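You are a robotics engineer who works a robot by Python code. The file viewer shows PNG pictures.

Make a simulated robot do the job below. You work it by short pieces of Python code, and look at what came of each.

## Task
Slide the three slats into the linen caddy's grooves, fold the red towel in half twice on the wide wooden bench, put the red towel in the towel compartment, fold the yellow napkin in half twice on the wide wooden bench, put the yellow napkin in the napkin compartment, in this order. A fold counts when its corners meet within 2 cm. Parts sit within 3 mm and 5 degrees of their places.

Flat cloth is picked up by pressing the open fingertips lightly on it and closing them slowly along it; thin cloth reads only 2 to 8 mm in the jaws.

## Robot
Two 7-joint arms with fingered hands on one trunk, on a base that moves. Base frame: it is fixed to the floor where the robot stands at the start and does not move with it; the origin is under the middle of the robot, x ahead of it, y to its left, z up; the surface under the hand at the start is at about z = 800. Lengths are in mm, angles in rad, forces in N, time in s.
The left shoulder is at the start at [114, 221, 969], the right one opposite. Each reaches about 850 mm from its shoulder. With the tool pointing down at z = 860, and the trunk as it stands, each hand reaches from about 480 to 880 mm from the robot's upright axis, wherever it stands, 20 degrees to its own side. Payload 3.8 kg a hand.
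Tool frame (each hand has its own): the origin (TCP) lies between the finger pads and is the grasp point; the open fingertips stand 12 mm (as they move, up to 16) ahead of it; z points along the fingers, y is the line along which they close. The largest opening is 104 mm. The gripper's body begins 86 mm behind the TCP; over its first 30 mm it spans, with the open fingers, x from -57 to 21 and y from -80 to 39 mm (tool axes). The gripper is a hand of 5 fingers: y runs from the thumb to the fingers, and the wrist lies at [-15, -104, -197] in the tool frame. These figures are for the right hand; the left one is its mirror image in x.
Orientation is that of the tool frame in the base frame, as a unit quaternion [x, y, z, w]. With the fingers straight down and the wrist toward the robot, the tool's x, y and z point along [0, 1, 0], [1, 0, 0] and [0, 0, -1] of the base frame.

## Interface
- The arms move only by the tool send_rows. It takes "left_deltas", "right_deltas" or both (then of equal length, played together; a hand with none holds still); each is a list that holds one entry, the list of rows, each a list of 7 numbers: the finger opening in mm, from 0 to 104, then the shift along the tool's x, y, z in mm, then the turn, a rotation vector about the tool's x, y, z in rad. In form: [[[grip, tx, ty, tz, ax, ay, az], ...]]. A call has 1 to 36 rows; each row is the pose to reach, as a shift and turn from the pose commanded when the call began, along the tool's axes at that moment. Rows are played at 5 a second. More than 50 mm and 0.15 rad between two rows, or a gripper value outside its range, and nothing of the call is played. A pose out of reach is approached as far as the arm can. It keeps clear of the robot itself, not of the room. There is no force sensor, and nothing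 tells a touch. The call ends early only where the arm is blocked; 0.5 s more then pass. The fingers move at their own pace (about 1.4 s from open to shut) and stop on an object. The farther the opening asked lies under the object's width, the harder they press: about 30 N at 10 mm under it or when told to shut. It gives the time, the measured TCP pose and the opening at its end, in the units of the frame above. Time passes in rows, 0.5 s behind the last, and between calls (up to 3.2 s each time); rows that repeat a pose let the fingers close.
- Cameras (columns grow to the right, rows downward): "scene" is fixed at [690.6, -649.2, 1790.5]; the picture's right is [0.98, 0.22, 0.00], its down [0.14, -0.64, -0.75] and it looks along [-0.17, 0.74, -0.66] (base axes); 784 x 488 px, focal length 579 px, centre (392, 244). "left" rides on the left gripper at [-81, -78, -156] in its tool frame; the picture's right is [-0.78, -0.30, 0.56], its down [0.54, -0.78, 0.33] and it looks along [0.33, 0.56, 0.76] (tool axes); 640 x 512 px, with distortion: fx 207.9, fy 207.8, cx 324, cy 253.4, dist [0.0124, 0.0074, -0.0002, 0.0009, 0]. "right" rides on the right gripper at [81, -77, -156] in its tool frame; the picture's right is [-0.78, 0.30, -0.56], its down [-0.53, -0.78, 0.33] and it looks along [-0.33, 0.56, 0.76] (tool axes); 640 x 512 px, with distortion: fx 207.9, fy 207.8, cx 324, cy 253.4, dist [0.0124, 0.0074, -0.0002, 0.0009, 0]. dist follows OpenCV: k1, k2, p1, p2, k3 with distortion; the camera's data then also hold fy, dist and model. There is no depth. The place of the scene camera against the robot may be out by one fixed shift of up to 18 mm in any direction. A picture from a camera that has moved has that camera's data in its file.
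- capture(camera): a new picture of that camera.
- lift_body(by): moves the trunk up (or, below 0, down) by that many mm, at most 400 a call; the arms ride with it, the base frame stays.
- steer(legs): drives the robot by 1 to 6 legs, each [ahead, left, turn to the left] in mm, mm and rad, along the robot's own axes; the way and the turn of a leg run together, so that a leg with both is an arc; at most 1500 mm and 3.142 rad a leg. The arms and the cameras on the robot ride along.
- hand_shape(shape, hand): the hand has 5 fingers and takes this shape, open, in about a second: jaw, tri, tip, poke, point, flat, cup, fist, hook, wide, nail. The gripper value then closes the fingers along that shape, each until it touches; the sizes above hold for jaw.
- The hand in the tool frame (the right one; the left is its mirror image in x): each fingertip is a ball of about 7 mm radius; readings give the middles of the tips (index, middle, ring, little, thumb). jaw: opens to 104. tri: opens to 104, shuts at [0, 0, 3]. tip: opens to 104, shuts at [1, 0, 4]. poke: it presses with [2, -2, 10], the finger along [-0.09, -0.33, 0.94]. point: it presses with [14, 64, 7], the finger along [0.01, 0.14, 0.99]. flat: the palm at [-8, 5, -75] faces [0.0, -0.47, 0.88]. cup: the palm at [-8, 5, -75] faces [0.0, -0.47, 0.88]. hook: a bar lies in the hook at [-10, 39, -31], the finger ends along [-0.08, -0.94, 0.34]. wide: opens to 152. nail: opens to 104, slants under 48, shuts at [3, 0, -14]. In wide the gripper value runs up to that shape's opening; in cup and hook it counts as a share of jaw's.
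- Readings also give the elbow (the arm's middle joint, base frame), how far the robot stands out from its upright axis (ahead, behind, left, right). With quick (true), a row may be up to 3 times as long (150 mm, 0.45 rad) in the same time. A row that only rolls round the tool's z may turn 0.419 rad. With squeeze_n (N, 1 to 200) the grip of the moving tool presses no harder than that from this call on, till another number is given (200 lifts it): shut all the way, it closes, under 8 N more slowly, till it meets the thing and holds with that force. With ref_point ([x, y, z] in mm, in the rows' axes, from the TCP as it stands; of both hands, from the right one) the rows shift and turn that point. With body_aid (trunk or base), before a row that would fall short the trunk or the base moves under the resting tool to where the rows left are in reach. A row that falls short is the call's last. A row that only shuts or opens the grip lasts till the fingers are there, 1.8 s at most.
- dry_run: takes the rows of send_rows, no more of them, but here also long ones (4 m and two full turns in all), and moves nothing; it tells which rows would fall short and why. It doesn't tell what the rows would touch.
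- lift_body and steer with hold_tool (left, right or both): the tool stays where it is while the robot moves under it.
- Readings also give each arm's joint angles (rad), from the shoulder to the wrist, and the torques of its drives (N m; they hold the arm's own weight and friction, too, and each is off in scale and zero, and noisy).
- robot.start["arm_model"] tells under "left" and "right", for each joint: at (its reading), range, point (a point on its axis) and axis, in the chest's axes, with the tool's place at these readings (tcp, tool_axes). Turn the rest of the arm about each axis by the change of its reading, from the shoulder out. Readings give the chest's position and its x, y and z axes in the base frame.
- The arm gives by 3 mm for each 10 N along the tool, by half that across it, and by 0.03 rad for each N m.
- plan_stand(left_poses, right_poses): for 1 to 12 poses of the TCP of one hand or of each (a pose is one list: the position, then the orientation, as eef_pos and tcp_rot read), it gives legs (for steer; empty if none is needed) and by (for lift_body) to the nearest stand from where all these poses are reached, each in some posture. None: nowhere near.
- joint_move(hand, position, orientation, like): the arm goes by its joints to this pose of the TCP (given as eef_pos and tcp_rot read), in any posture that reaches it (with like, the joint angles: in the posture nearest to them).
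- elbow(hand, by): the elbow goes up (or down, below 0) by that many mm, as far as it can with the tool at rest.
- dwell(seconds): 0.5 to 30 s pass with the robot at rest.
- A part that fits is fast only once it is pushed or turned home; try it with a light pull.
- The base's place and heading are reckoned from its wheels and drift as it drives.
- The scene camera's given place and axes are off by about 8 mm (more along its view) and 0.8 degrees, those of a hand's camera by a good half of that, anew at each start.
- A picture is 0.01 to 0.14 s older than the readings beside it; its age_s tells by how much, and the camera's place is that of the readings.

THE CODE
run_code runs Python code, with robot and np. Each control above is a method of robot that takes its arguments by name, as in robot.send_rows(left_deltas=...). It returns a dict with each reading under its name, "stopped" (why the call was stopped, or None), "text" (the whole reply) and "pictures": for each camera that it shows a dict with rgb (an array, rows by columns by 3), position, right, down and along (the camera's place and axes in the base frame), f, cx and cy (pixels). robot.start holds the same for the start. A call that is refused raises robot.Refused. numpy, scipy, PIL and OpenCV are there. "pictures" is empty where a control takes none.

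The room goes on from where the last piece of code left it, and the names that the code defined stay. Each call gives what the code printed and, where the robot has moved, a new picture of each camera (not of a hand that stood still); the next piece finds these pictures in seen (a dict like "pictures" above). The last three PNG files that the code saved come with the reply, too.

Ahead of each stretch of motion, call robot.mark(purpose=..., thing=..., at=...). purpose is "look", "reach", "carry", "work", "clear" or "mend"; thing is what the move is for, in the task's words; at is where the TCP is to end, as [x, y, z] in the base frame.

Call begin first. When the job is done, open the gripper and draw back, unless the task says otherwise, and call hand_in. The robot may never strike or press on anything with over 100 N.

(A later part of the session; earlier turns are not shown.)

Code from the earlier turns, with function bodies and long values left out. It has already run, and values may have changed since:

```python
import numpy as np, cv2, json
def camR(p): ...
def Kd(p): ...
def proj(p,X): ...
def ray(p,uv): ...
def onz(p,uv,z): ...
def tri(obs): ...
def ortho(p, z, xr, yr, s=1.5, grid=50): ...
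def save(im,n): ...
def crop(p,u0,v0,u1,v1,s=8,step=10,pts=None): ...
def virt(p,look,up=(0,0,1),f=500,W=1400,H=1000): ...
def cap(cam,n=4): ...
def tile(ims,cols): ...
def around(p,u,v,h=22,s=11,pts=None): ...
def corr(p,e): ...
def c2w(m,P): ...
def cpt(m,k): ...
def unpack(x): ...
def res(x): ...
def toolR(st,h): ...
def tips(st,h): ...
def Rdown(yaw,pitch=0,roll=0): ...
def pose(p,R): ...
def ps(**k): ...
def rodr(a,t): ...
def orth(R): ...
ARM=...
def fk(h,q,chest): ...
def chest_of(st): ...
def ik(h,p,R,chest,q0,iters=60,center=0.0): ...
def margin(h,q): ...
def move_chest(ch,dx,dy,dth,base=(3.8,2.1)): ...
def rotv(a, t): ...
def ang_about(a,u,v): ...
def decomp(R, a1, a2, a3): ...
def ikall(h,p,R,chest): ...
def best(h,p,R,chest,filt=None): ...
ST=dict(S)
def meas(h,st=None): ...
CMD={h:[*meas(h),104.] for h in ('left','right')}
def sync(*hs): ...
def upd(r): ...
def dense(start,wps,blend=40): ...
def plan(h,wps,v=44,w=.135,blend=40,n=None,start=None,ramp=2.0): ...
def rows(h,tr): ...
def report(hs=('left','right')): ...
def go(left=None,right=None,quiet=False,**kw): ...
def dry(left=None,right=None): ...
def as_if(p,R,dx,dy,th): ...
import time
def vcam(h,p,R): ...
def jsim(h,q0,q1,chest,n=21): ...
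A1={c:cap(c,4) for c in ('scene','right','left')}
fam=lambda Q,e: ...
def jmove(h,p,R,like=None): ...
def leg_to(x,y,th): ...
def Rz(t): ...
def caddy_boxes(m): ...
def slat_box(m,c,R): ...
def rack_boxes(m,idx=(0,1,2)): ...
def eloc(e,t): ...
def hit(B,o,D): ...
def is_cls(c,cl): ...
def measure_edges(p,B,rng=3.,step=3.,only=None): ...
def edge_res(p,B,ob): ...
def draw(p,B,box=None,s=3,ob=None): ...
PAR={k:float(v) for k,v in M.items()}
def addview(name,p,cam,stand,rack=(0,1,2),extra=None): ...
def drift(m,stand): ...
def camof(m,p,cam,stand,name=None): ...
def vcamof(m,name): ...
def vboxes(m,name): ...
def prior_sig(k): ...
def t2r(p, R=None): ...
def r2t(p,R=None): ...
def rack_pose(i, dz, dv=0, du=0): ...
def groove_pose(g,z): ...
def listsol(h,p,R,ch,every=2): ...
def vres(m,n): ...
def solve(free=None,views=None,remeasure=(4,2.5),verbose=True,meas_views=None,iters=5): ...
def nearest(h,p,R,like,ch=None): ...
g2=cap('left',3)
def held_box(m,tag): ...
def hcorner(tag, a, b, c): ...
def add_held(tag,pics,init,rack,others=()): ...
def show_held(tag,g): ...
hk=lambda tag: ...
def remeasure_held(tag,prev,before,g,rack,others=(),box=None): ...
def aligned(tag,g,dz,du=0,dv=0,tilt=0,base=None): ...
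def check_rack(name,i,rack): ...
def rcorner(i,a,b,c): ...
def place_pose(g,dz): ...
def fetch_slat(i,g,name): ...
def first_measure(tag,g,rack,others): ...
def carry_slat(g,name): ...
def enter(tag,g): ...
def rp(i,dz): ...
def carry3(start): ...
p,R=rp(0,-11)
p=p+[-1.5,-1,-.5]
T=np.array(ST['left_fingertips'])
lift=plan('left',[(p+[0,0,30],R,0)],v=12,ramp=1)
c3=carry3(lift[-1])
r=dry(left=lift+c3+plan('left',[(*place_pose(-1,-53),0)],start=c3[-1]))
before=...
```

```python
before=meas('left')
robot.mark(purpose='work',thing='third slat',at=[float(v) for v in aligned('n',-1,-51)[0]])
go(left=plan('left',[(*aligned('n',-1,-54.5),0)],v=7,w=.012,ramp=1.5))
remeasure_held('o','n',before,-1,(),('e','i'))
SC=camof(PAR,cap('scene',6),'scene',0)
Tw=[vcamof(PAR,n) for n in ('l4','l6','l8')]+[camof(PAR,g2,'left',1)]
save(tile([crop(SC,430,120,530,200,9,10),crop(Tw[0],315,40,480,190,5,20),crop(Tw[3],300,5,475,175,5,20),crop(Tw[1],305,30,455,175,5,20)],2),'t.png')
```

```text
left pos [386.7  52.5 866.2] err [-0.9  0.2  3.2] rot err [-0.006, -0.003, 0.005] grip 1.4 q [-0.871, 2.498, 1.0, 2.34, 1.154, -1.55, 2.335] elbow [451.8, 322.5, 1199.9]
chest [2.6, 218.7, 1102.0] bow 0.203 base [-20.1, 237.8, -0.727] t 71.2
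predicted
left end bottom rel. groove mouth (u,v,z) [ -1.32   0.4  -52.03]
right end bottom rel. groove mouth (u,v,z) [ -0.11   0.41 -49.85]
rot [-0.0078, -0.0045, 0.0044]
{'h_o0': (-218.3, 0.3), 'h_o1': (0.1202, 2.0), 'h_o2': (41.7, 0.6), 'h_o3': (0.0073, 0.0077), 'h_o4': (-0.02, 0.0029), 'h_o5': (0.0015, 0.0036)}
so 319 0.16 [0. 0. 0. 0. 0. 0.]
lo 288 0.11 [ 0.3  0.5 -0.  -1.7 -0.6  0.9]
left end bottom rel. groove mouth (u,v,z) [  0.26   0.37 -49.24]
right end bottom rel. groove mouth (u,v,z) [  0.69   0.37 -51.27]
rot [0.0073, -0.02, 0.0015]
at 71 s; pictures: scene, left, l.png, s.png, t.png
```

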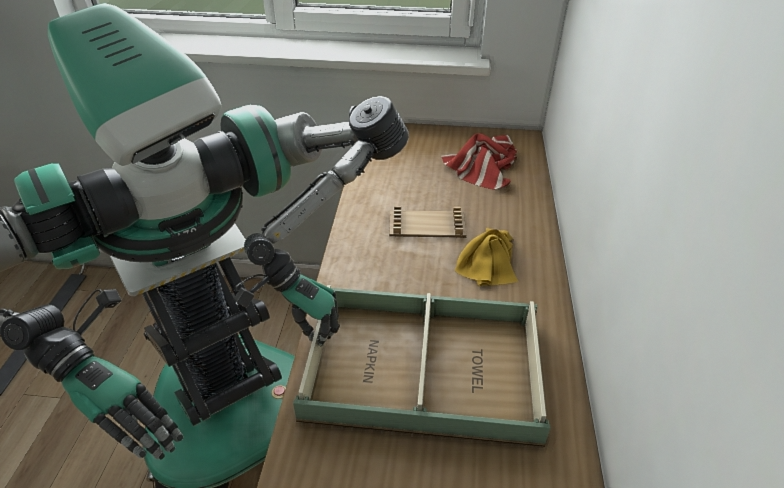

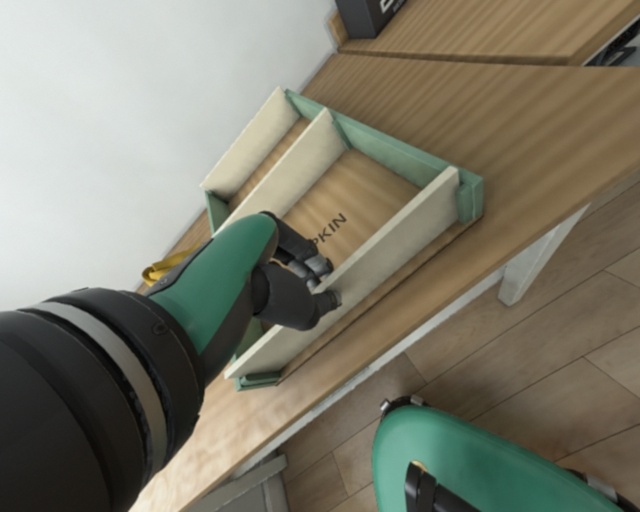

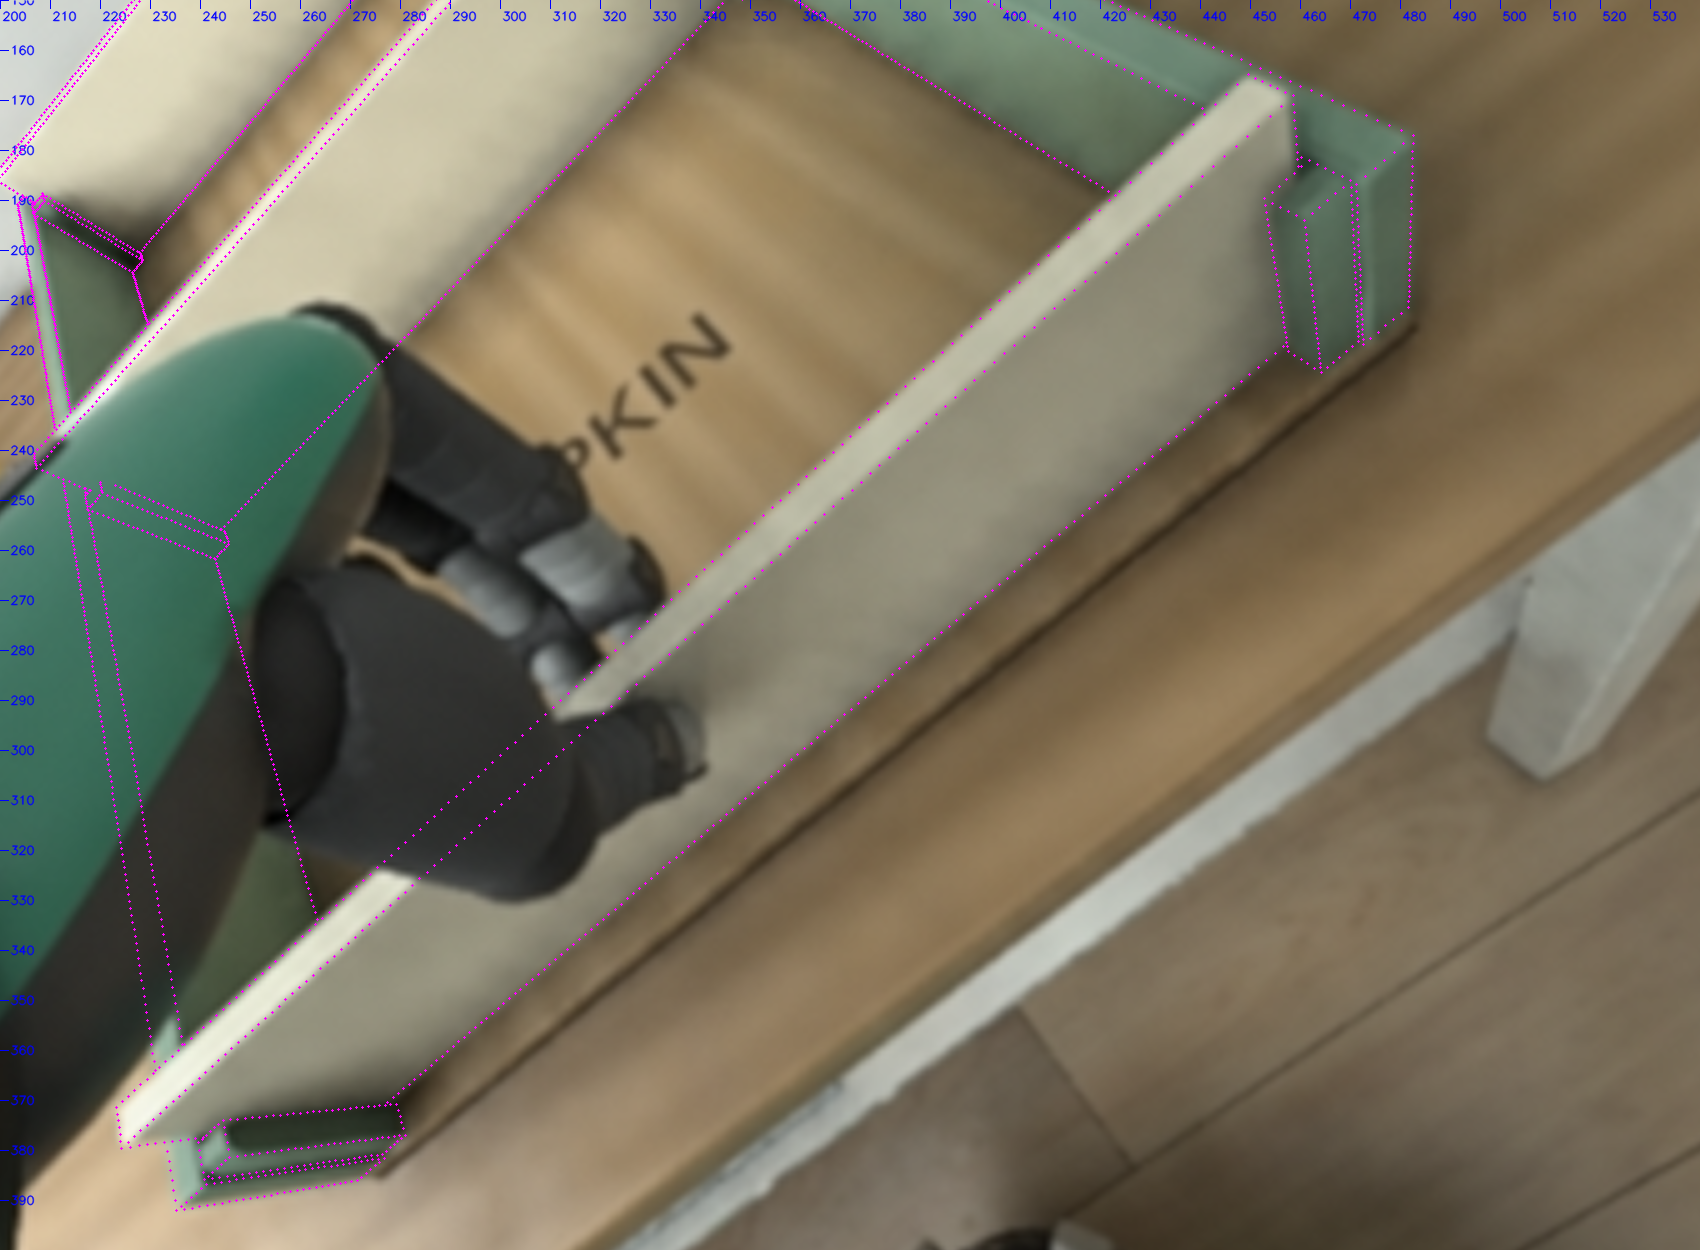

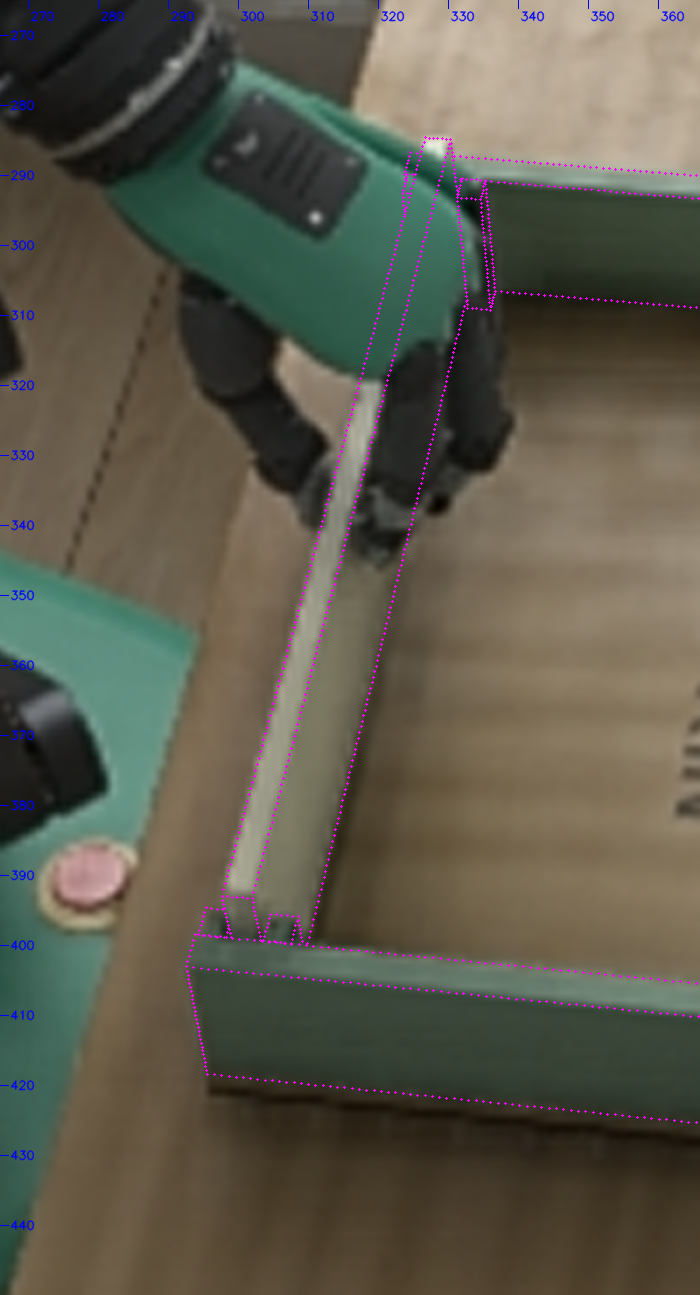

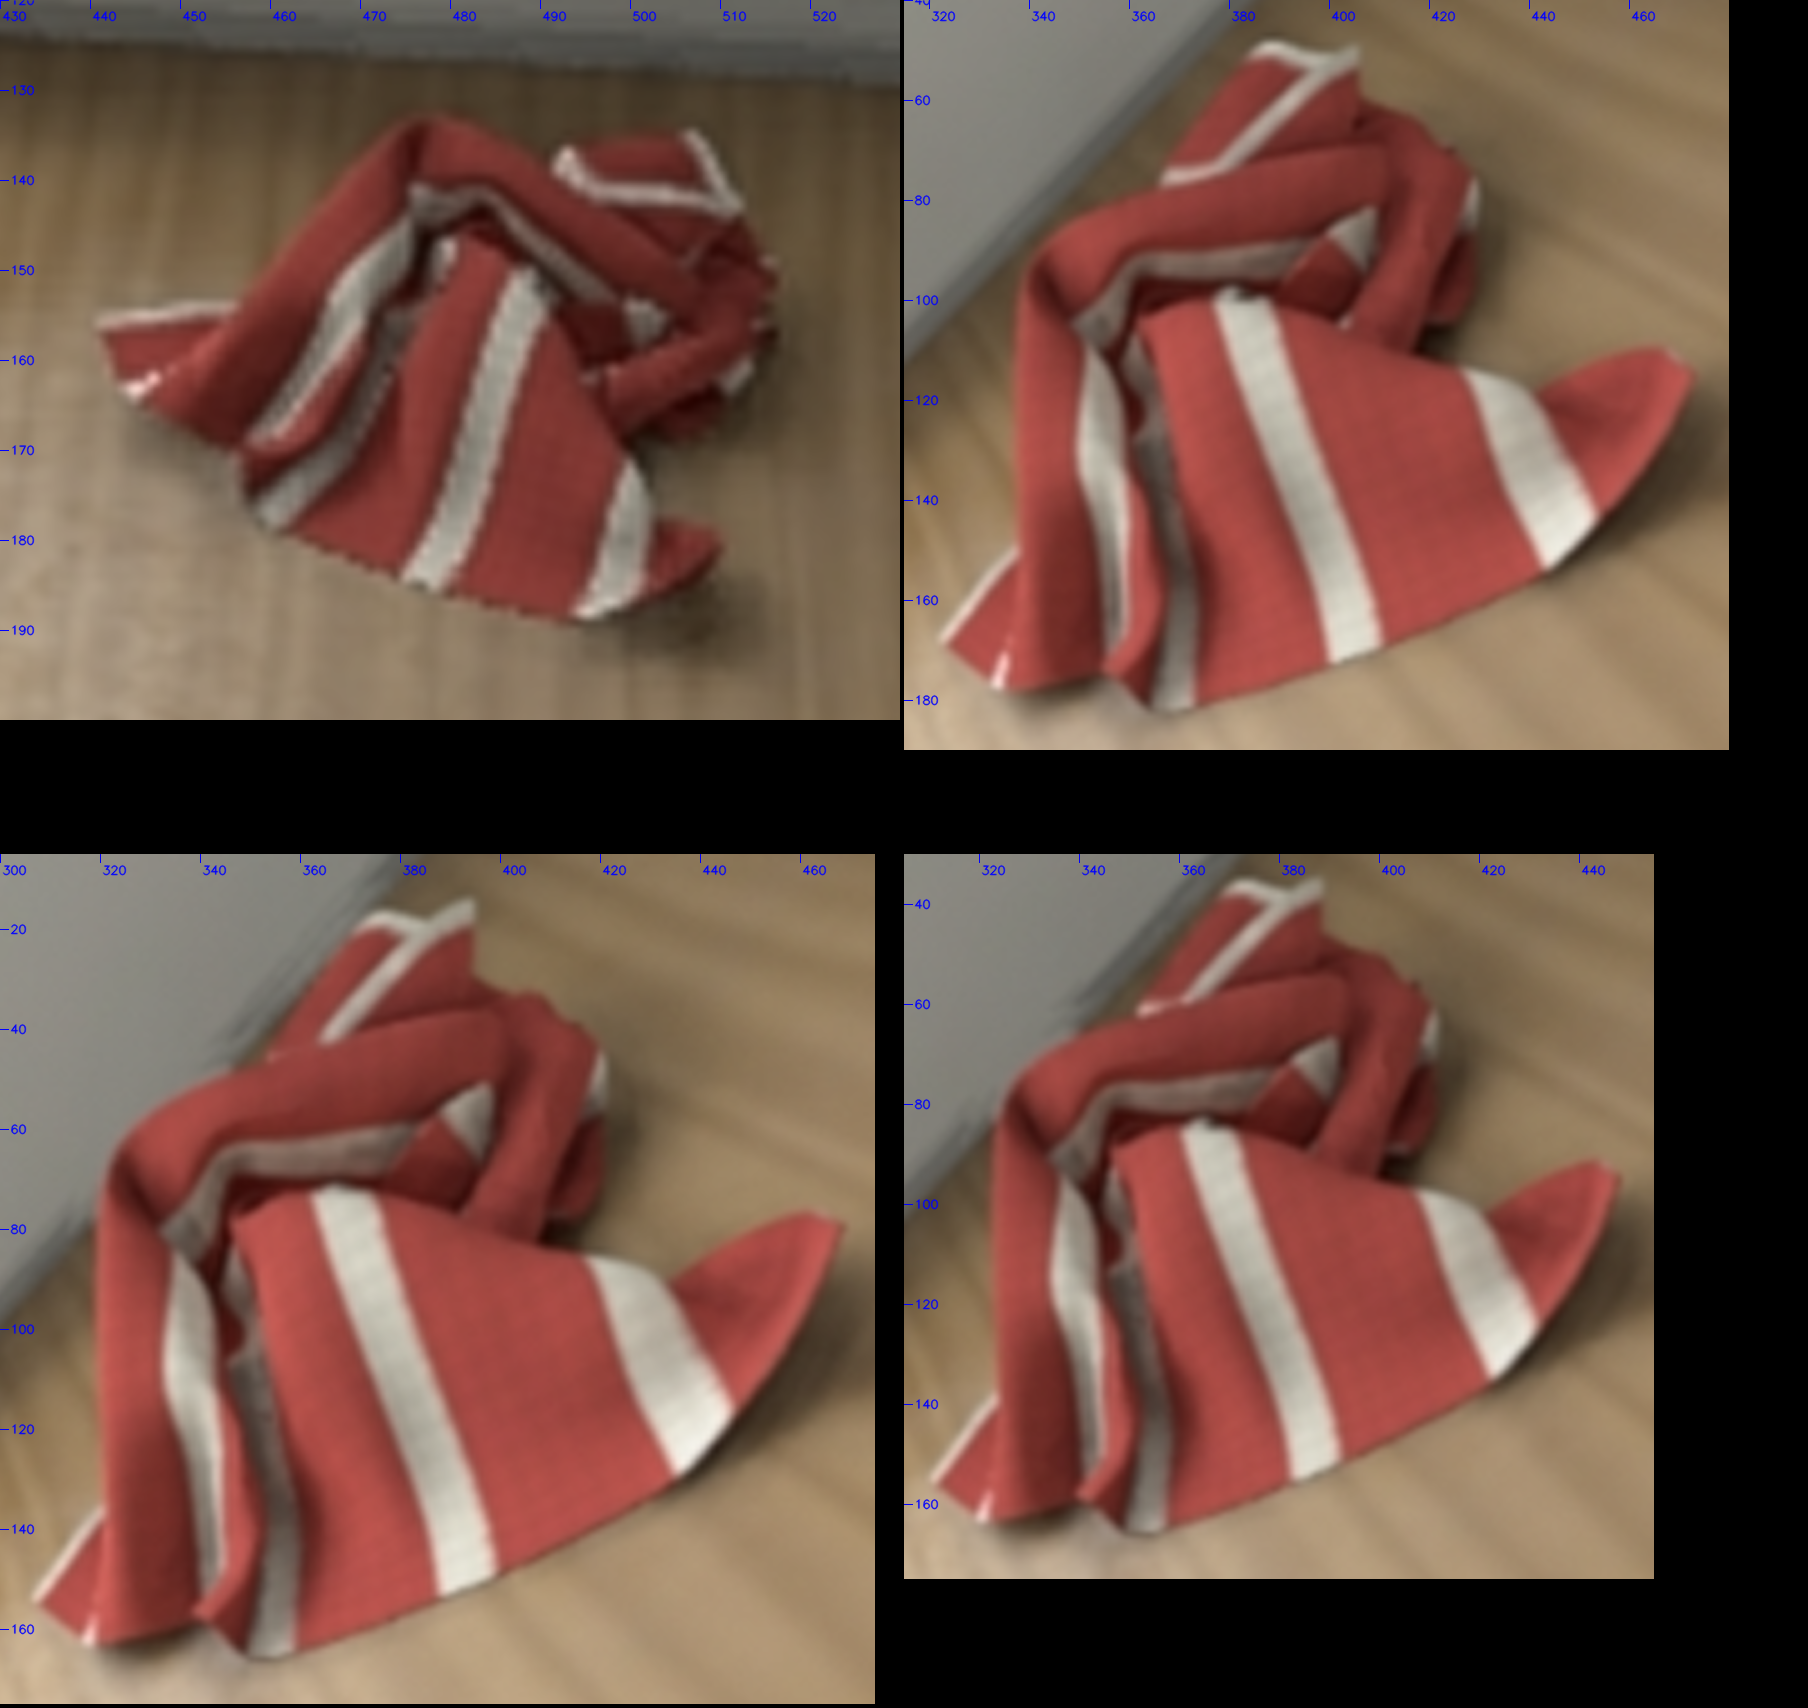

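```python
V4=Tw[0];Vg=Tw[3];V6=Tw[1]
feat={'A':[(440.5,155.7),(322.3,167.8),(306.8,154),(310.3,154.7)],
'B':[(510.3,180.7),(473,114.5),(469,79),(448.3,94.3)],
's6 hi':[(501.5,186.8),(453.3,144),(446.5,117),(431.7,125.5)],
's6 lo':[(493.8,188.8),(443.3,154),(435.5,129.3),(423,135)],
's5 hi':[(479,186),(410.3,169),(399.3,149),(392,150.7)],
's5 lo':[(474.3,184.3),(400,172.3),(387.7,153.7),(382.7,155)],
's4 hi':[(461.7,179),(373.3,181.3),(359,164.5),(357,165)],
's4 lo':[(458,177),(364.5,181.5),(349.5,165.3),(349,165.3)],
's3':[(457.3,170),(355,173.5),(339,156.5),(340,158)],
's2':[(444.5,164.7),(333.5,177.5),(317.5,163),(320.5,163.5)],
'top':[(477,132.7),(345,87),(326,58),(329,72)],
'far1':[(506.5,134.3),(385,48.5),(372,17),(369,35.5)],
'far2':[(512.7,142.7),(405.7,49.5),(394.5,14),(388.5,34.7)]}
TP={}
for k,u in feat.items():
    TP[k],e=tri(list(zip([SC,V4,Vg,V6],u)));print(k,TP[k].round(1),e)
ks=['B','s6 hi','s6 lo','s5 hi','s5 lo','s4 hi','s4 lo','s3','s2','A']
print([round(float(np.linalg.norm(TP[a]-TP[b])),1) for a,b in zip(ks,ks[1:])])
# room: bench corners and wall
for nm,uv in (('back left',(543,130.5)),('front left',(362,122.5)),('front near',(258,487)),('back near',(605,487))): print(nm,onz(SC,np.array(uv),PAR['zt']))
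save(ortho(SC,PAR['zt'],(180,950),(200,1120),1.6),'s.png')
```

```text
A [506.8 890.1 791. ] [[0.1, -0.1], [-0.1, 0.2], [0.4, -0.7], [-0.2, 0.6]]
B [727.  741.4 828. ] [[-0.4, 1.0], [-0.2, -0.4], [1.2, -2.3], [-0.7, -0.6]]
s6 hi [703.4 742.5 800.9] [[-1.2, 1.4], [0.0, -1.0], [1.5, -2.1], [-0.4, -1.5]]
s6 lo [685.9 732.7 802.5] [[0.2, 0.0], [0.0, 0.6], [1.0, -0.9], [-1.2, 0.4]]
s5 hi [643.5 747.6 796. ] [[0.5, -0.2], [-0.3, 0.6], [0.4, -0.8], [-0.6, 1.0]]
s5 lo [629.2 754.1 794.8] [[0.5, -0.0], [-0.3, 0.7], [0.6, -0.8], [-0.9, 0.7]]
s4 hi [588.6 765.5 799.2] [[-0.1, 0.1], [-0.1, 0.3], [0.5, -0.7], [-0.2, 0.0]]
s4 lo [575.2 782.3 794. ] [[-0.3, -0.2], [-0.1, 0.0], [0.9, -0.6], [-0.0, 0.4]]
s3 [569.3 790.7 812.8] [[-0.7, -0.3], [0.4, 0.4], [1.1, -0.8], [-0.1, -0.1]]
s2 [527.4 827.8 801.9] [[-0.3, -0.5], [0.3, 0.5], [0.7, -0.5], [-0.2, 0.2]]
top [616.6 886.7 886.1] [[1.6, 0.7], [-1.0, 1.4], [-0.5, -0.8], [-1.7, 0.7]]
far1 [699.7 952.2 855.4] [[0.4, 0.3], [-0.3, 1.3], [0.3, -1.9], [-1.0, 0.3]]
far2 [720.9 919.6 848.7] [[0.1, 0.1], [0.0, 0.5], [0.7, -1.1], [-1.0, 0.5]]
[36.0, 20.1, 45.4, 15.8, 42.4, 22.1, 21.4, 57.1, 66.5]
back left [ 814.2  1100.54  800.7 ]
front left [ 218.89 1018.26  800.7 ]
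front near [ 366.99 -236.92  800.7 ]
back near [ 952.27 -104.74  800.7 ]
at 71 s; pictures: s.png
```

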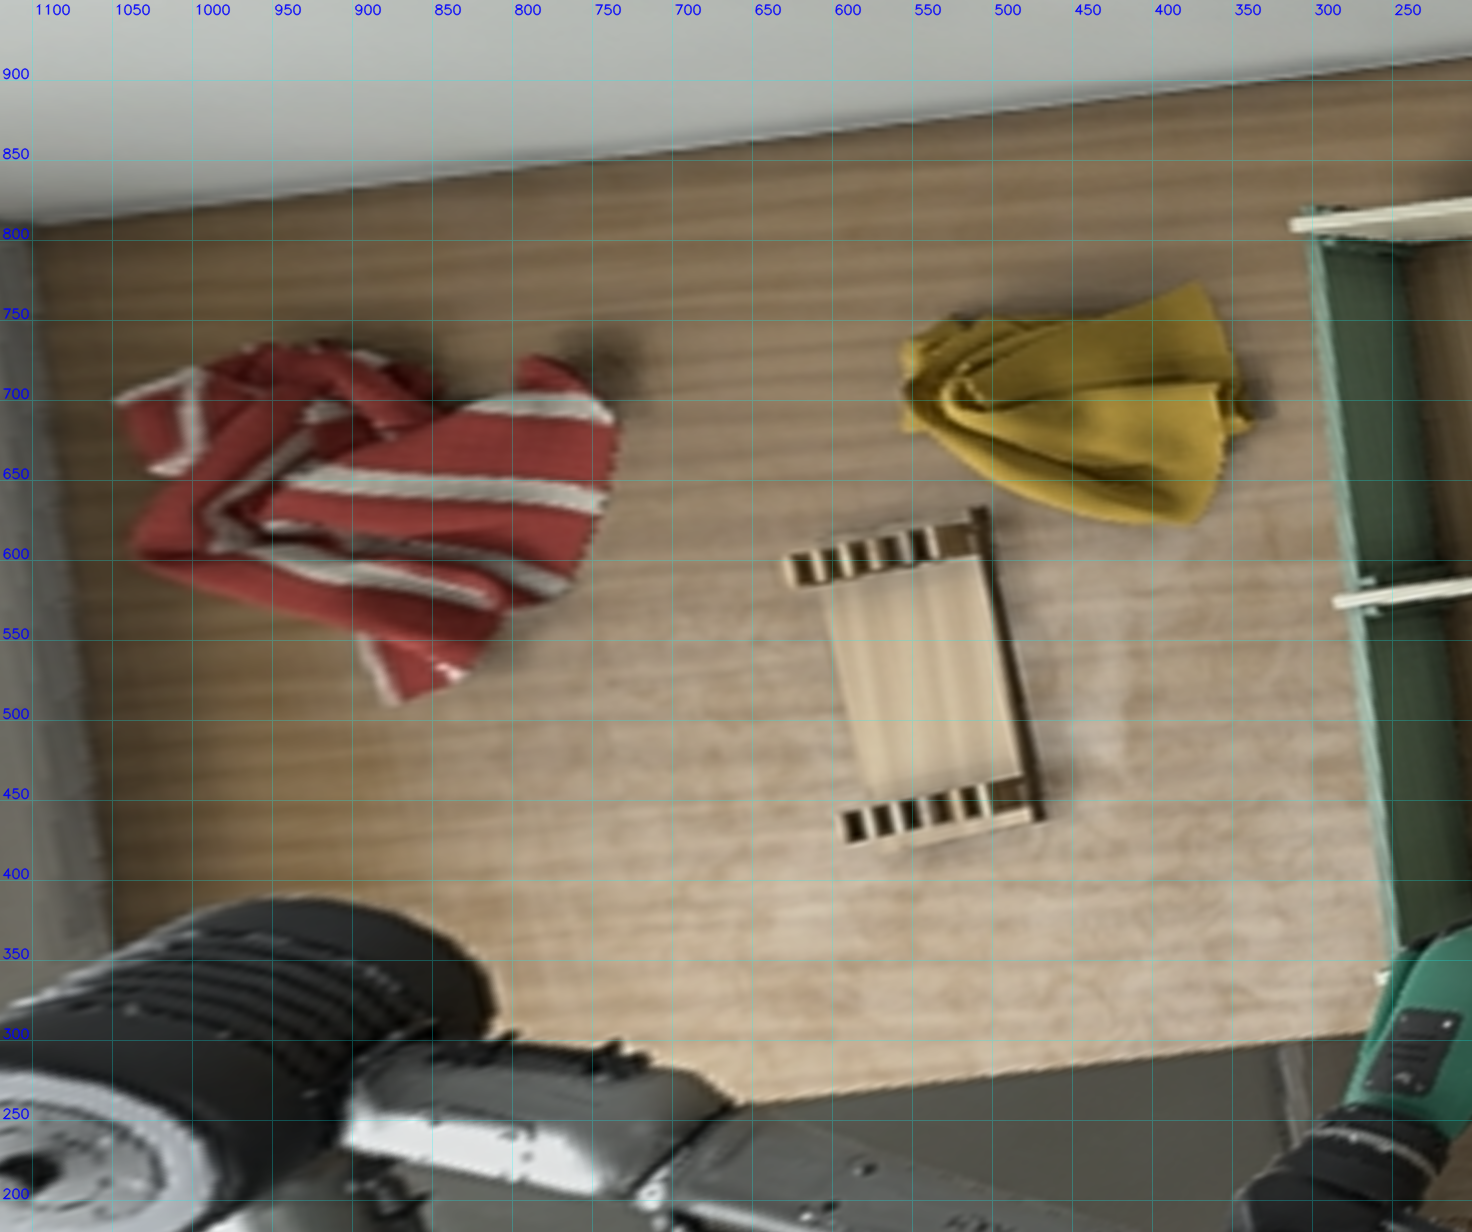

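```python
YB=.1125;RB=Rz(YB);U0=335.5
def w2b(p): q=np.asarray(p,float)@RB;return q-[U0,0,0]
def b2w(q): return (np.asarray(q,float)+[U0,0,0])@RB.T
for uv in ((362,122.5),(258,487),(543,130.5),(605,487)): print(w2b(onz(SC,np.array(uv),PAR['zt'])))
for k in TP: print(k,w2b(TP[k]))
S0=camof(PAR,A1['scene'],'scene',0)
save(tile([crop(SC,380,0,560,140,5,10),crop(V4,0,0,280,320,3,20)],2),'t.png')
```

```text
[ -3.68 987.25 800.7 ]
[   2.57 -276.62  800.7 ]
[ 597.11 1002.18  800.7 ]
[ 598.99 -210.98  800.7 ]
A [268.05 827.6  790.98]
B [470.09 655.07 828.03]
s6 hi [446.81 658.83 800.87]
s6 lo [428.34 651.1  802.49]
s5 hi [387.87 670.62 796.05]
s5 lo [374.33 678.66 794.84]
s4 hi [335.29 694.59 799.17]
s4 lo [323.88 712.78 793.97]
s3 [318.99 721.77 812.77]
s2 [281.49 763.39 801.87]
top [376.76 811.91 886.14]
far1 [466.66 867.67 855.38]
far2 [484.04 832.84 848.65]
at 71 s; pictures: t.png
```

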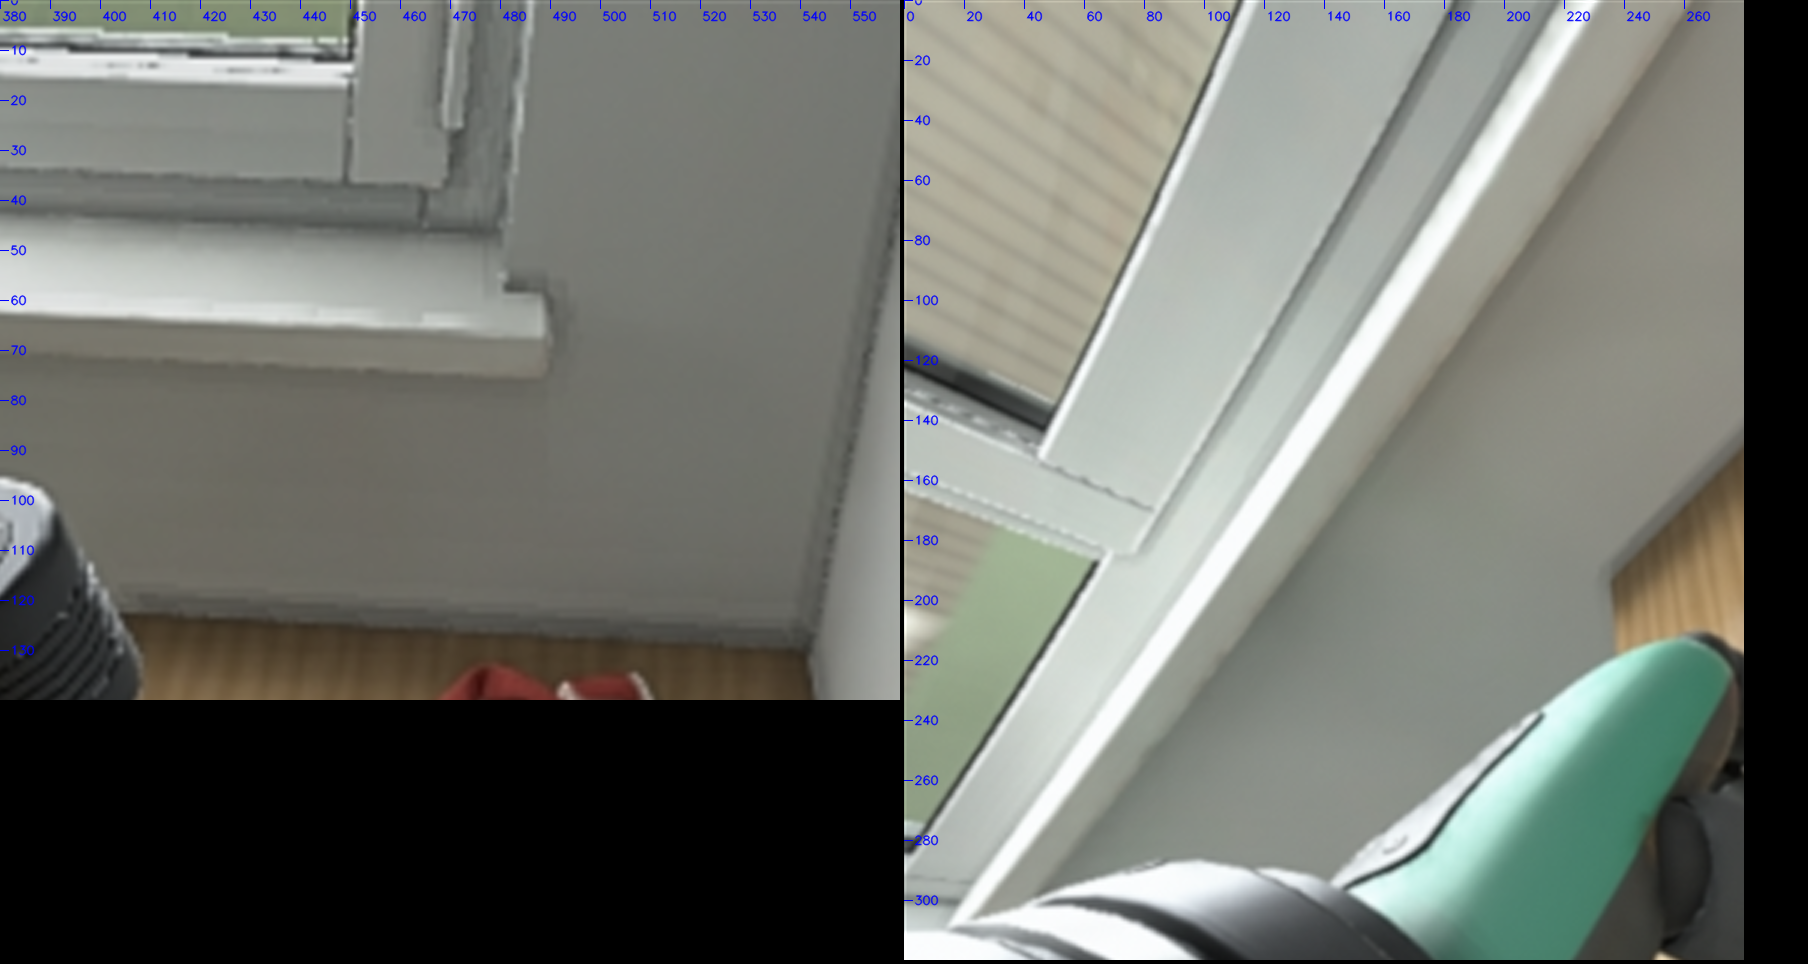

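```python
def line_u(obs):
    A=[];b=[]
    for p,uv in obs:
        o=w2b(p['position']);d=ray(p,uv)[0]@RB;n=np.array([-d[2],d[1]]);n/=np.linalg.norm(n);A.append(n);b.append(n@o[1:])
    return np.linalg.lstsq(np.array(A),np.array(b),rcond=None)[0]
print('sill top front',line_u([(SC,(420,64.8)),(V4,(137,140)),(V4,(200,48))]))
print('sill bottom front',line_u([(SC,(420,72.3)),(V4,(156,140)),(V4,(220,55))]))
def onV(p,uv,V):
    o=w2b(p['position']);d=ray(p,uv)[0]@RB;return o+d*(V-o[1])/d[1]
for V in (1000,1010,1020): print(V,onV(SC,(489,58.3),V),onV(SC,(489,67.5),V-50))
print('wall foot',w2b(onz(SC,np.array([200,262.]),0)), w2b(onz(SC,np.array([280,283.]),0)),w2b(onz(SC,np.array([280,268.]),60)))
save(crop(SC,180,230,340,330,6,10),'t.png')
```

```text
sill top front [ 943.79 1032.41]
sill bottom front [ 938.76 1010.84]
1000 [ 393.66 1000.   1038.75] [ 393.6   950.   1031.68]
1010 [ 394.31 1010.   1034.47] [ 394.27  960.   1027.23]
1020 [ 394.95 1020.   1030.2 ] [ 394.94  970.   1022.79]
wall foot [-777.28 1073.29    0.  ] [-386.75  983.01    0.  ] [-387.1  1014.07   60.  ]
at 71 s; pictures: t.png
```

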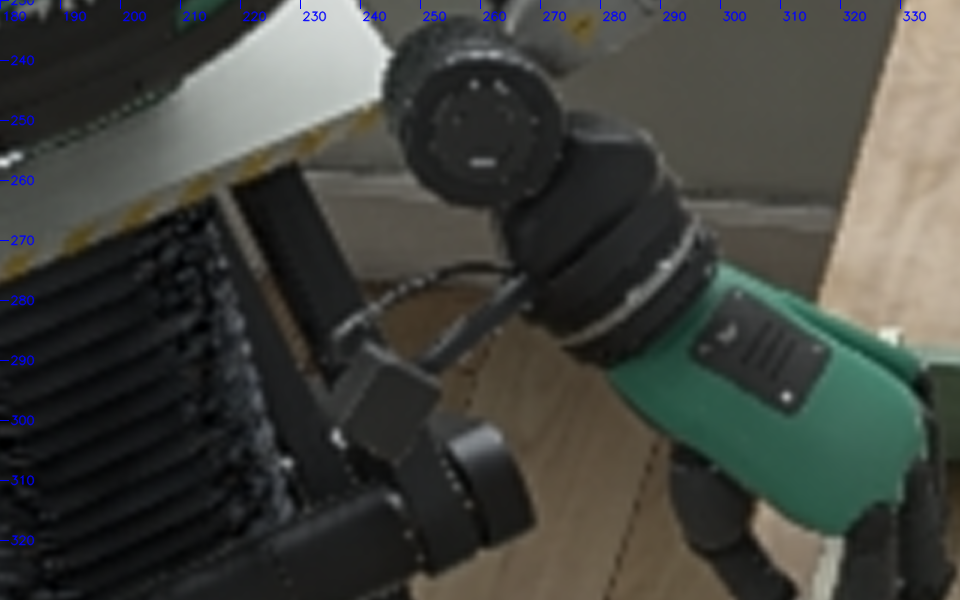

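```python
def chest_at(Ub,Vb,phi,lift):
    bow=max(0,.378-.00172*lift);R=Rz(YB+phi)
    return (b2w([Ub,Vb,0])+R@[-33.8+292*np.sin(bow),0,712.4+1.03*lift+292*np.cos(bow)],R@rodr([0,1,0],bow))
def bp(U,V,z,psi,pit=0,roll=0): return b2w([U,V,z]),Rdown(psi+YB,pit,roll)
def room_ok(Q,el):
    e=w2b(el);lim=np.where((e[:,2]>930)&(e[:,2]<1110),870,920)
    return (Q[:,5]<0)&(e[:,1]<lim)&((e[:,2]>890)|(e[:,0]<-80))
def evalset(P,ch):
    out=[]
    for h,(p,R) in P:
        w=ch[1].T@(p+R@ARM[h]['wt']-ch[0])
        out.append(-.5 if np.hypot(w[0]-40,w[1])<270 and w[2]>-250 else best(h,p,R,ch,room_ok)[0])
    return np.array(out)
res_=[]
for Ua in (-20,50):
  Ub_=Ua+315
  P=[('left',bp(275,810,812,.1)),('right',bp(455,665,820,1.35,-.2)),
   ('left',bp(Ua,620,1180,1.1,-.5)),('right',bp(Ub_,620,1180,1.45,-.5)),
   ('left',bp(Ua,830,960,1.1,-.5)),('right',bp(Ub_,830,960,1.45,-.5)),
   ('left',bp(Ua,610,815,1.1,-.4)),('right',bp(Ub_,610,815,1.45,-.4))]
  for Ub in (-255,-320):
   for Vb in range(200,501,50):
    for phi in (.5,.65,.8,.95,1.1):
     for lift in (100,200):
        m=evalset(P,chest_at(Ub,Vb,phi,lift));res_.append((round(float(m.min()),2),Ua,Ub,Vb,phi,lift,m.round(2)))
res_.sort(key=lambda t:-t[0])
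for Ua in (-20,50):
    for o in [o for o in res_ if o[1]==Ua][:10]:print(*o)
```

```text
-0.5 -20 -255 350 0.8 100 [ 0.27  0.59 -0.5   0.75  0.1   0.93 -0.5   0.64]
-0.5 -20 -255 400 0.5 100 [ 0.98  0.17 -0.5   0.92 -0.5   0.68 -0.5   0.8 ]
-0.5 -20 -255 400 0.65 100 [ 0.75  0.54 -0.5   0.78 -0.5   0.95 -0.5   0.66]
-0.5 -20 -255 400 0.8 100 [ 0.46  0.76 -0.5   0.67 -0.5   0.98 -0.5   0.55]
-0.5 -20 -255 400 0.95 100 [ 0.02  0.92 -0.5   0.58 -0.5   0.82 -0.5   0.45]
-0.5 -20 -255 450 0.5 100 [ 0.77  0.45 -0.5   0.83 -0.5   0.87 -0.5   0.71]
-0.5 -20 -255 450 0.65 100 [ 0.66  0.7  -0.5   0.71 -0.5   0.97 -0.5   0.59]
-0.5 -20 -255 450 0.8 100 [ 0.45  0.89 -0.5   0.61 -0.5   0.81 -0.5   0.48]
-0.5 -20 -255 450 0.95 100 [ 0.15  1.02 -0.5   0.53 -0.5   0.67 -0.5   0.41]
-0.5 -20 -255 500 0.5 100 [ 0.69  0.61 -0.5   0.77 -0.5   0.98 -0.5   0.64]
-0.5 50 -255 350 0.65 100 [ 0.61  0.29 -0.5   0.93  0.21  0.25 -0.5   1.06]
-0.5 50 -255 350 0.8 100 [ 0.27  0.59 -0.5   0.99  0.34  0.6  -0.5   0.91]
-0.5 50 -255 400 0.5 100 [ 0.98  0.17 -0.5   0.88  0.04  0.26 -0.5   1.  ]
-0.5 50 -255 400 0.65 100 [ 0.75  0.54 -0.5   0.96  0.16  0.61 -0.5   0.95]
-0.5 50 -255 400 0.8 100 [ 0.46  0.76 -0.5   0.94  0.29  0.84 -0.5   0.82]
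-0.5 50 -255 400 0.95 100 [ 0.02  0.92 -0.5   0.84  0.41  1.03 -0.5   0.72]
-0.5 50 -255 450 0.5 100 [ 0.77  0.45 -0.5   0.92 -0.5   0.59 -0.5   1.01]
-0.5 50 -255 450 0.65 100 [ 0.66  0.7  -0.5   0.89 -0.5   0.84 -0.5   0.87]
-0.5 50 -255 450 0.8 100 [ 0.45  0.89 -0.5   0.88 -0.5   1.03 -0.5   0.76]
-0.5 50 -255 450 0.95 100 [ 0.15  1.02 -0.5   0.8  -0.5   0.93 -0.5   0.68]
at 71 s; pictures: none, as the robot has not moved
```

```python
p,R=CMD['left'][:2]
st=(p+[0,0,3],R,24)
tgt=(np.array([500,150,990.]),Rdown(-.65),50)
tr=plan('left',[(p+[0,0,65],R,26,30),tgt],start=st)
r=dry(left=tr)
if 'every row' in r['text']:
    robot.mark(purpose='clear',thing='third slat',at=[float(v) for v in tgt[0]])
    go(left=[(p,R,24)],quiet=True);go(left=plan('left',[(p+[0,0,65],R,26,30),tgt]))
    b=t2r(b2w([-260,400,0]));L=leg_to(b[0],b[1],YB+.72);print(L)
    bx,by,bt=ST['robot x, y, heading']
    for f in np.linspace(0,1,6):
        t=L[2]*f+1e-9;d=Rz(bt)[:2,:2]@np.array([[np.sin(t)/t,-(1-np.cos(t))/t],[(1-np.cos(t))/t,np.sin(t)/t]])@np.array(L[:2])*f
        o=np.array([bx+d[0],by+d[1],0]);tf=lambda x:w2b(o+Rz(t)@(np.array(x)-[bx,by,0])).round()
        print(w2b(o).round(),'L',tf(ST['left_eef_pos']),tf(ST['left_elbow']),'R',tf(ST['right_eef_pos']),tf(ST['right_elbow']))
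```

```text
every row is in reach
left fingertips at the last pose, as now bent (base frame): [[502.0, 140.0, 986.0], [510.0, 157.0, 987.0], [518.0, 172.0, 990.0], [529.0, 183.0, 1002.0], [491.0, 156.0, 988.0]]
left pos [500.6 149.7 988.9] err [ 0.6 -0.3 -1.1] rot err [-0.004, 0.0, 0.002] grip 48.5 q [-0.447, 1.642, 0.986, 2.353, 1.328, -1.368, 0.944] elbow [402.9, 545.8, 1117.5]
chest [5.2, 217.6, 1098.6] bow 0.208 base [-20.1, 237.7, -0.727] t 74.7
[66.90153828938415, 181.8209604765115, 1.5594999999999999]
[-329.  238.    0.] L [179.  93. 989.] [ 126.  497. 1118.] R [-118. -301. 1000.] [-606. -203. 1108.]
[-296.  258.    0.] L [232. 275. 989.] [  58.  644. 1118.] R [  70. -191. 1000.] [-424. -247. 1108.]
[-270.  287.    0.] L [227. 465. 989.] [ -52.  763. 1118.] R [ 216.  -28. 1000.] [-237. -233. 1108.]
[-255.  322.    0.] L [164. 644. 989.] [-193.  842. 1118.] R [ 305.  172. 1000.] [ -63. -163. 1108.]
[-251.  361.    0.] L [ 49. 796. 989.] [-351.  874. 1118.] R [ 328.  389. 1000.] [  80.  -42. 1108.]
[-259.  399.    0.] L [-107.  904.  989.] [-512.  856. 1118.] R [ 283.  603. 1000.] [ 180.  117. 1108.]
at 75 s; pictures: scene, left
```

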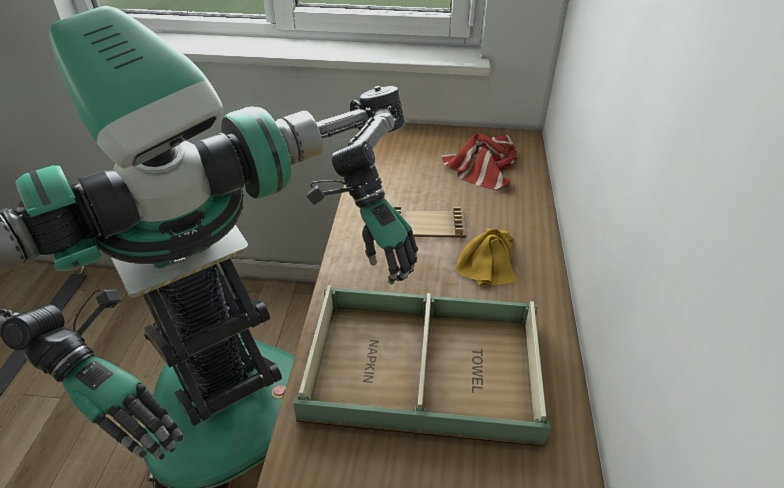

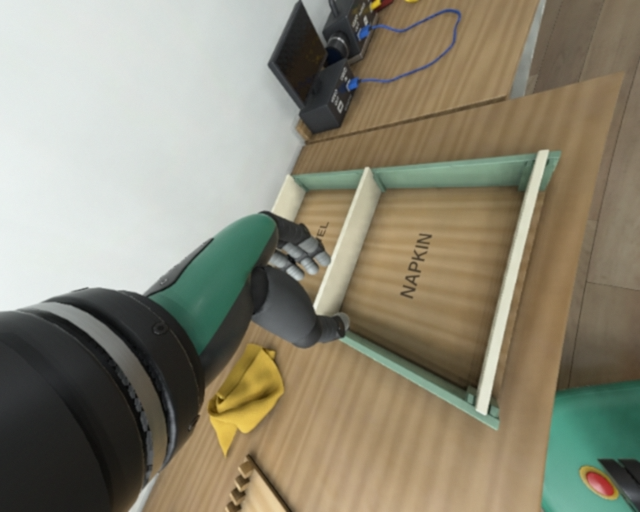

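```python
bx,by,bt=ST['robot x, y, heading']
pl=np.array([bx,by,0])+Rz(bt)@[615,40,985]
tr=plan('left',[(pl,Rdown(bt-.5),48)])
r=dry(left=tr)
if 'every row' in r['text']:
    robot.mark(purpose='reach',thing='red towel',at=[510.,872.,812.])
    go(left=tr)
    for f in np.linspace(0,1,6):
        t=L[2]*f+1e-9;d=Rz(bt)[:2,:2]@np.array([[np.sin(t)/t,-(1-np.cos(t))/t],[(1-np.cos(t))/t,np.sin(t)/t]])@np.array(L[:2])*f
        o=np.array([bx+d[0],by+d[1],0]);tf=lambda x:w2b(o+Rz(t)@(np.array(x)-[bx,by,0])).round()
        print(w2b(o).round(),'L',tf(ST['left_eef_pos']),tf(ST['left_elbow']),'R',tf(ST['right_eef_pos']),tf(ST['right_elbow']))
```

```text
every row is in reach
left fingertips at the last pose, as now bent (base frame): [[471.0, -172.0, 981.0], [487.0, -167.0, 981.0], [504.0, -163.0, 984.0], [517.0, -159.0, 997.0], [455.0, -111.0, 982.0]]
left pos [ 466.9 -139.7  984.6] err [ 0.9  1.5 -0.4] rot err [-0.001, -0.004, -0.002] grip 48.9 q [-1.161, 2.562, 1.559, 1.553, 1.419, -1.103, 0.539] elbow [459.8, 288.4, 1140.7]
chest [4.1, 218.0, 1098.6] bow 0.207 base [-20.1, 237.8, -0.727] t 77.1
[-329.  238.    0.] L [ 113. -191.  985.] [ 154.  235. 1141.] R [-119. -300. 1001.] [-606. -205. 1108.]
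[-296.  258.    0.] L [257. -15. 985.] [ 165.  403. 1141.] R [  70. -190. 1001.] [-423. -249. 1108.]
[-270.  287.    0.] L [339. 196. 985.] [ 124.  566. 1141.] R [ 215.  -28. 1001.] [-236. -235. 1108.]
[-255.  322.    0.] L [353. 423. 985.] [  35.  709. 1141.] R [ 304.  172. 1001.] [ -62. -164. 1108.]
[-251.  361.    0.] L [297. 643. 985.] [ -94.  817. 1141.] R [ 327.  389. 1001.] [  82.  -43. 1108.]
[-259.  399.    0.] L [176. 835. 985.] [-250.  881. 1141.] R [ 282.  603. 1001.] [ 181.  116. 1108.]
at 77 s; pictures: scene, left
```

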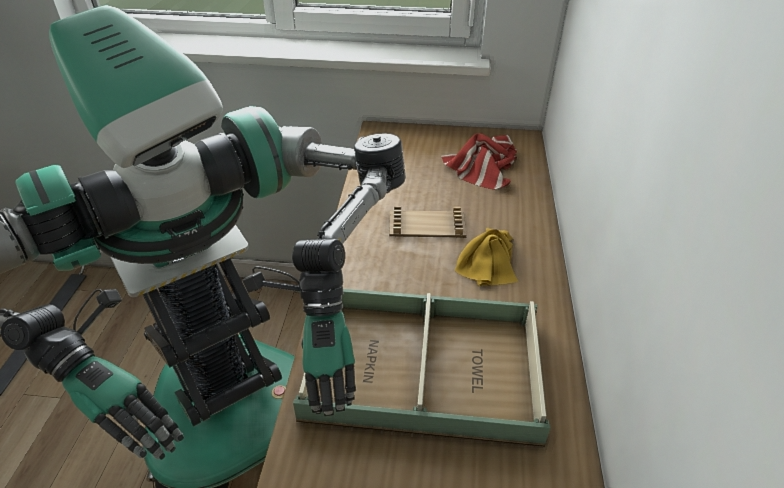

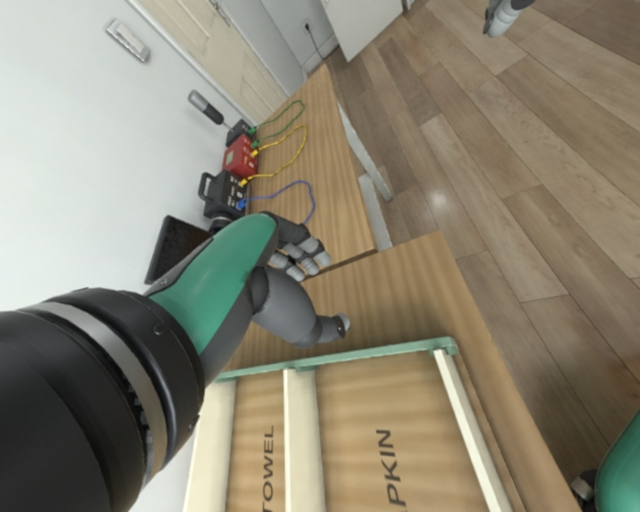

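```python
def okA(Q,el): return room_ok(Q,el)&(Q[:,0]>.3)&(Q[:,1]<1.25)
def evalset(P,ch,filt=okA):
    out=[]
    for h,(p,R) in P:
        w=ch[1].T@(p+R@ARM[h]['wt']-ch[0])
        out.append(-.5 if np.hypot(w[0]-40,w[1])<270 and w[2]>-250 else best(h,p,R,ch,filt)[0])
        if out[-1]<0:break
    return np.array(out)
P=[('left',bp(275,810,812,.2)),('right',bp(455,665,820,1.3,-.2)),('left',bp(240,800,1180,.3,-.6)),('right',bp(420,560,1180,1.1,-.6))]
r1=[]
for Ub in (-240,-280):
 for Vb in range(350,601,50):
  for phi in (.3,.45,.6,.75,.9):
   for lift in (100,150,200):
        m=evalset(P,chest_at(Ub,Vb,phi,lift));r1.append((round(float(m.min()),2),Ub,Vb,phi,lift,m.round(2)))
r1.sort(key=lambda t:-t[0])
for o in r1[:8]:print(*o)
for o in [o for o in r1 if o[4]==200][:4]:print(*o)
def layout(al,Uc,Vc,W=350,Lh=190):
    n=np.array([np.cos(al),np.sin(al)]);t=np.array([-n[1],n[0]]);c=np.array([Uc,Vc])
    C=np.array([c+t*W/2,c-t*W/2,c+t*W/2+n*Lh,c-t*W/2+n*Lh])
    ok=(C[:,0]>15).all() and (C[:,0]<580).all() and (C[:,1]<970).all()
    s=np.linspace(0,1,12)[:,None];E=np.r_[C[0]+(C[1]-C[0])*s,C[1]+(C[3]-C[1])*s];ok&=(E[:,1]>np.where((E[:,0]>110)&(E[:,0]<375),565,500)).all()
    l=c+t*(W/2-20);r=c-t*(W/2-20)
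    P=[('left',bp(*(l+n*230),960,al-.15,-.5)),('right',bp(*(r+n*230),960,al+.15,-.5)),('left',bp(*(l+n*25),815,al-.15,-.35)),('right',bp(*(r+n*25),815,al+.15,-.35)),('left',bp(*l,1180,al-.15,-.5)),('right',bp(*r,1180,al+.15,-.5))]
    ok&=all(w2b(p+R@ARM[h]['wt'])[1]<870 and w2b(p)[1]<(880 if p[2]>900 else 925) for h,(p,R) in P)
    return ok,P
t0=time.time();r2=[]
for al in (0,.25,.5,.75,1.,1.25):
  for Uc in (140,200,260,320):
    for Vc in (600,640,680,720,750):
        ok,P=layout(al,Uc,Vc)
        if not ok:continue
        for Ub in (-245,-320):
         for Vb in (300,400,500):
          for phi in (.25,.5,.75):
           for lift in (120,200):
            m=evalset(P,chest_at(Ub,Vb,phi,lift));r2.append((round(float(m.min()),2),al,Uc,Vc,'|',Ub,Vb,phi,lift,m.round(2)))
r2.sort(key=lambda t:-t[0]);print(time.time()-t0)
for al in (0,.25,.5,.75,1.,1.25):
    for o in [o for o in r2 if o[1]==al][:4]:print(*o)
```

```text
0.62 -240 400 0.75 100 [0.62 0.83 0.84 0.75]
0.61 -240 400 0.6 100 [0.89 0.61 0.69 0.86]
0.59 -240 450 0.6 100 [0.71 0.77 0.59 0.81]
0.59 -240 450 0.75 100 [0.59 0.95 0.77 0.71]
0.57 -240 350 0.75 100 [0.57 0.66 0.93 0.81]
0.49 -240 450 0.75 150 [0.49 0.72 0.77 0.7 ]
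0.49 -240 500 0.75 100 [0.49 1.05 0.52 0.7 ]
0.49 -280 450 0.6 100 [0.67 0.49 0.79 0.99]
0.4 -240 550 0.6 200 [0.52 0.4  0.44 0.8 ]
0.32 -240 500 0.75 200 [0.32 0.53 0.75 0.7 ]
0.32 -240 600 0.6 200 [0.32 0.5  0.39 0.81]
0.29 -240 550 0.75 200 [0.29 0.64 0.61 0.69]
0.32602548599243164
-0.14 1.0 320 600 | -320 400 0.5 200 [-0.14]
-0.5 1.0 320 600 | -245 500 0.75 120 [ 0.4   0.46  0.31  0.42 -0.5 ]
-1.0 1.0 320 600 | -245 300 0.25 120 [ 0.89 -1.  ]
-1.0 1.0 320 600 | -245 300 0.25 200 [ 0.88 -1.  ]
-0.5 1.25 320 600 | -245 500 0.75 120 [ 0.39  0.13  0.1   0.85 -0.5 ]
-1.0 1.25 320 600 | -245 300 0.25 120 [ 0.61 -1.  ]
-1.0 1.25 320 600 | -245 300 0.25 200 [ 0.75 -1.  ]
-1.0 1.25 320 600 | -245 300 0.5 120 [ 0.65 -1.  ]
at 77 s; pictures: none, as the robot has not moved
```

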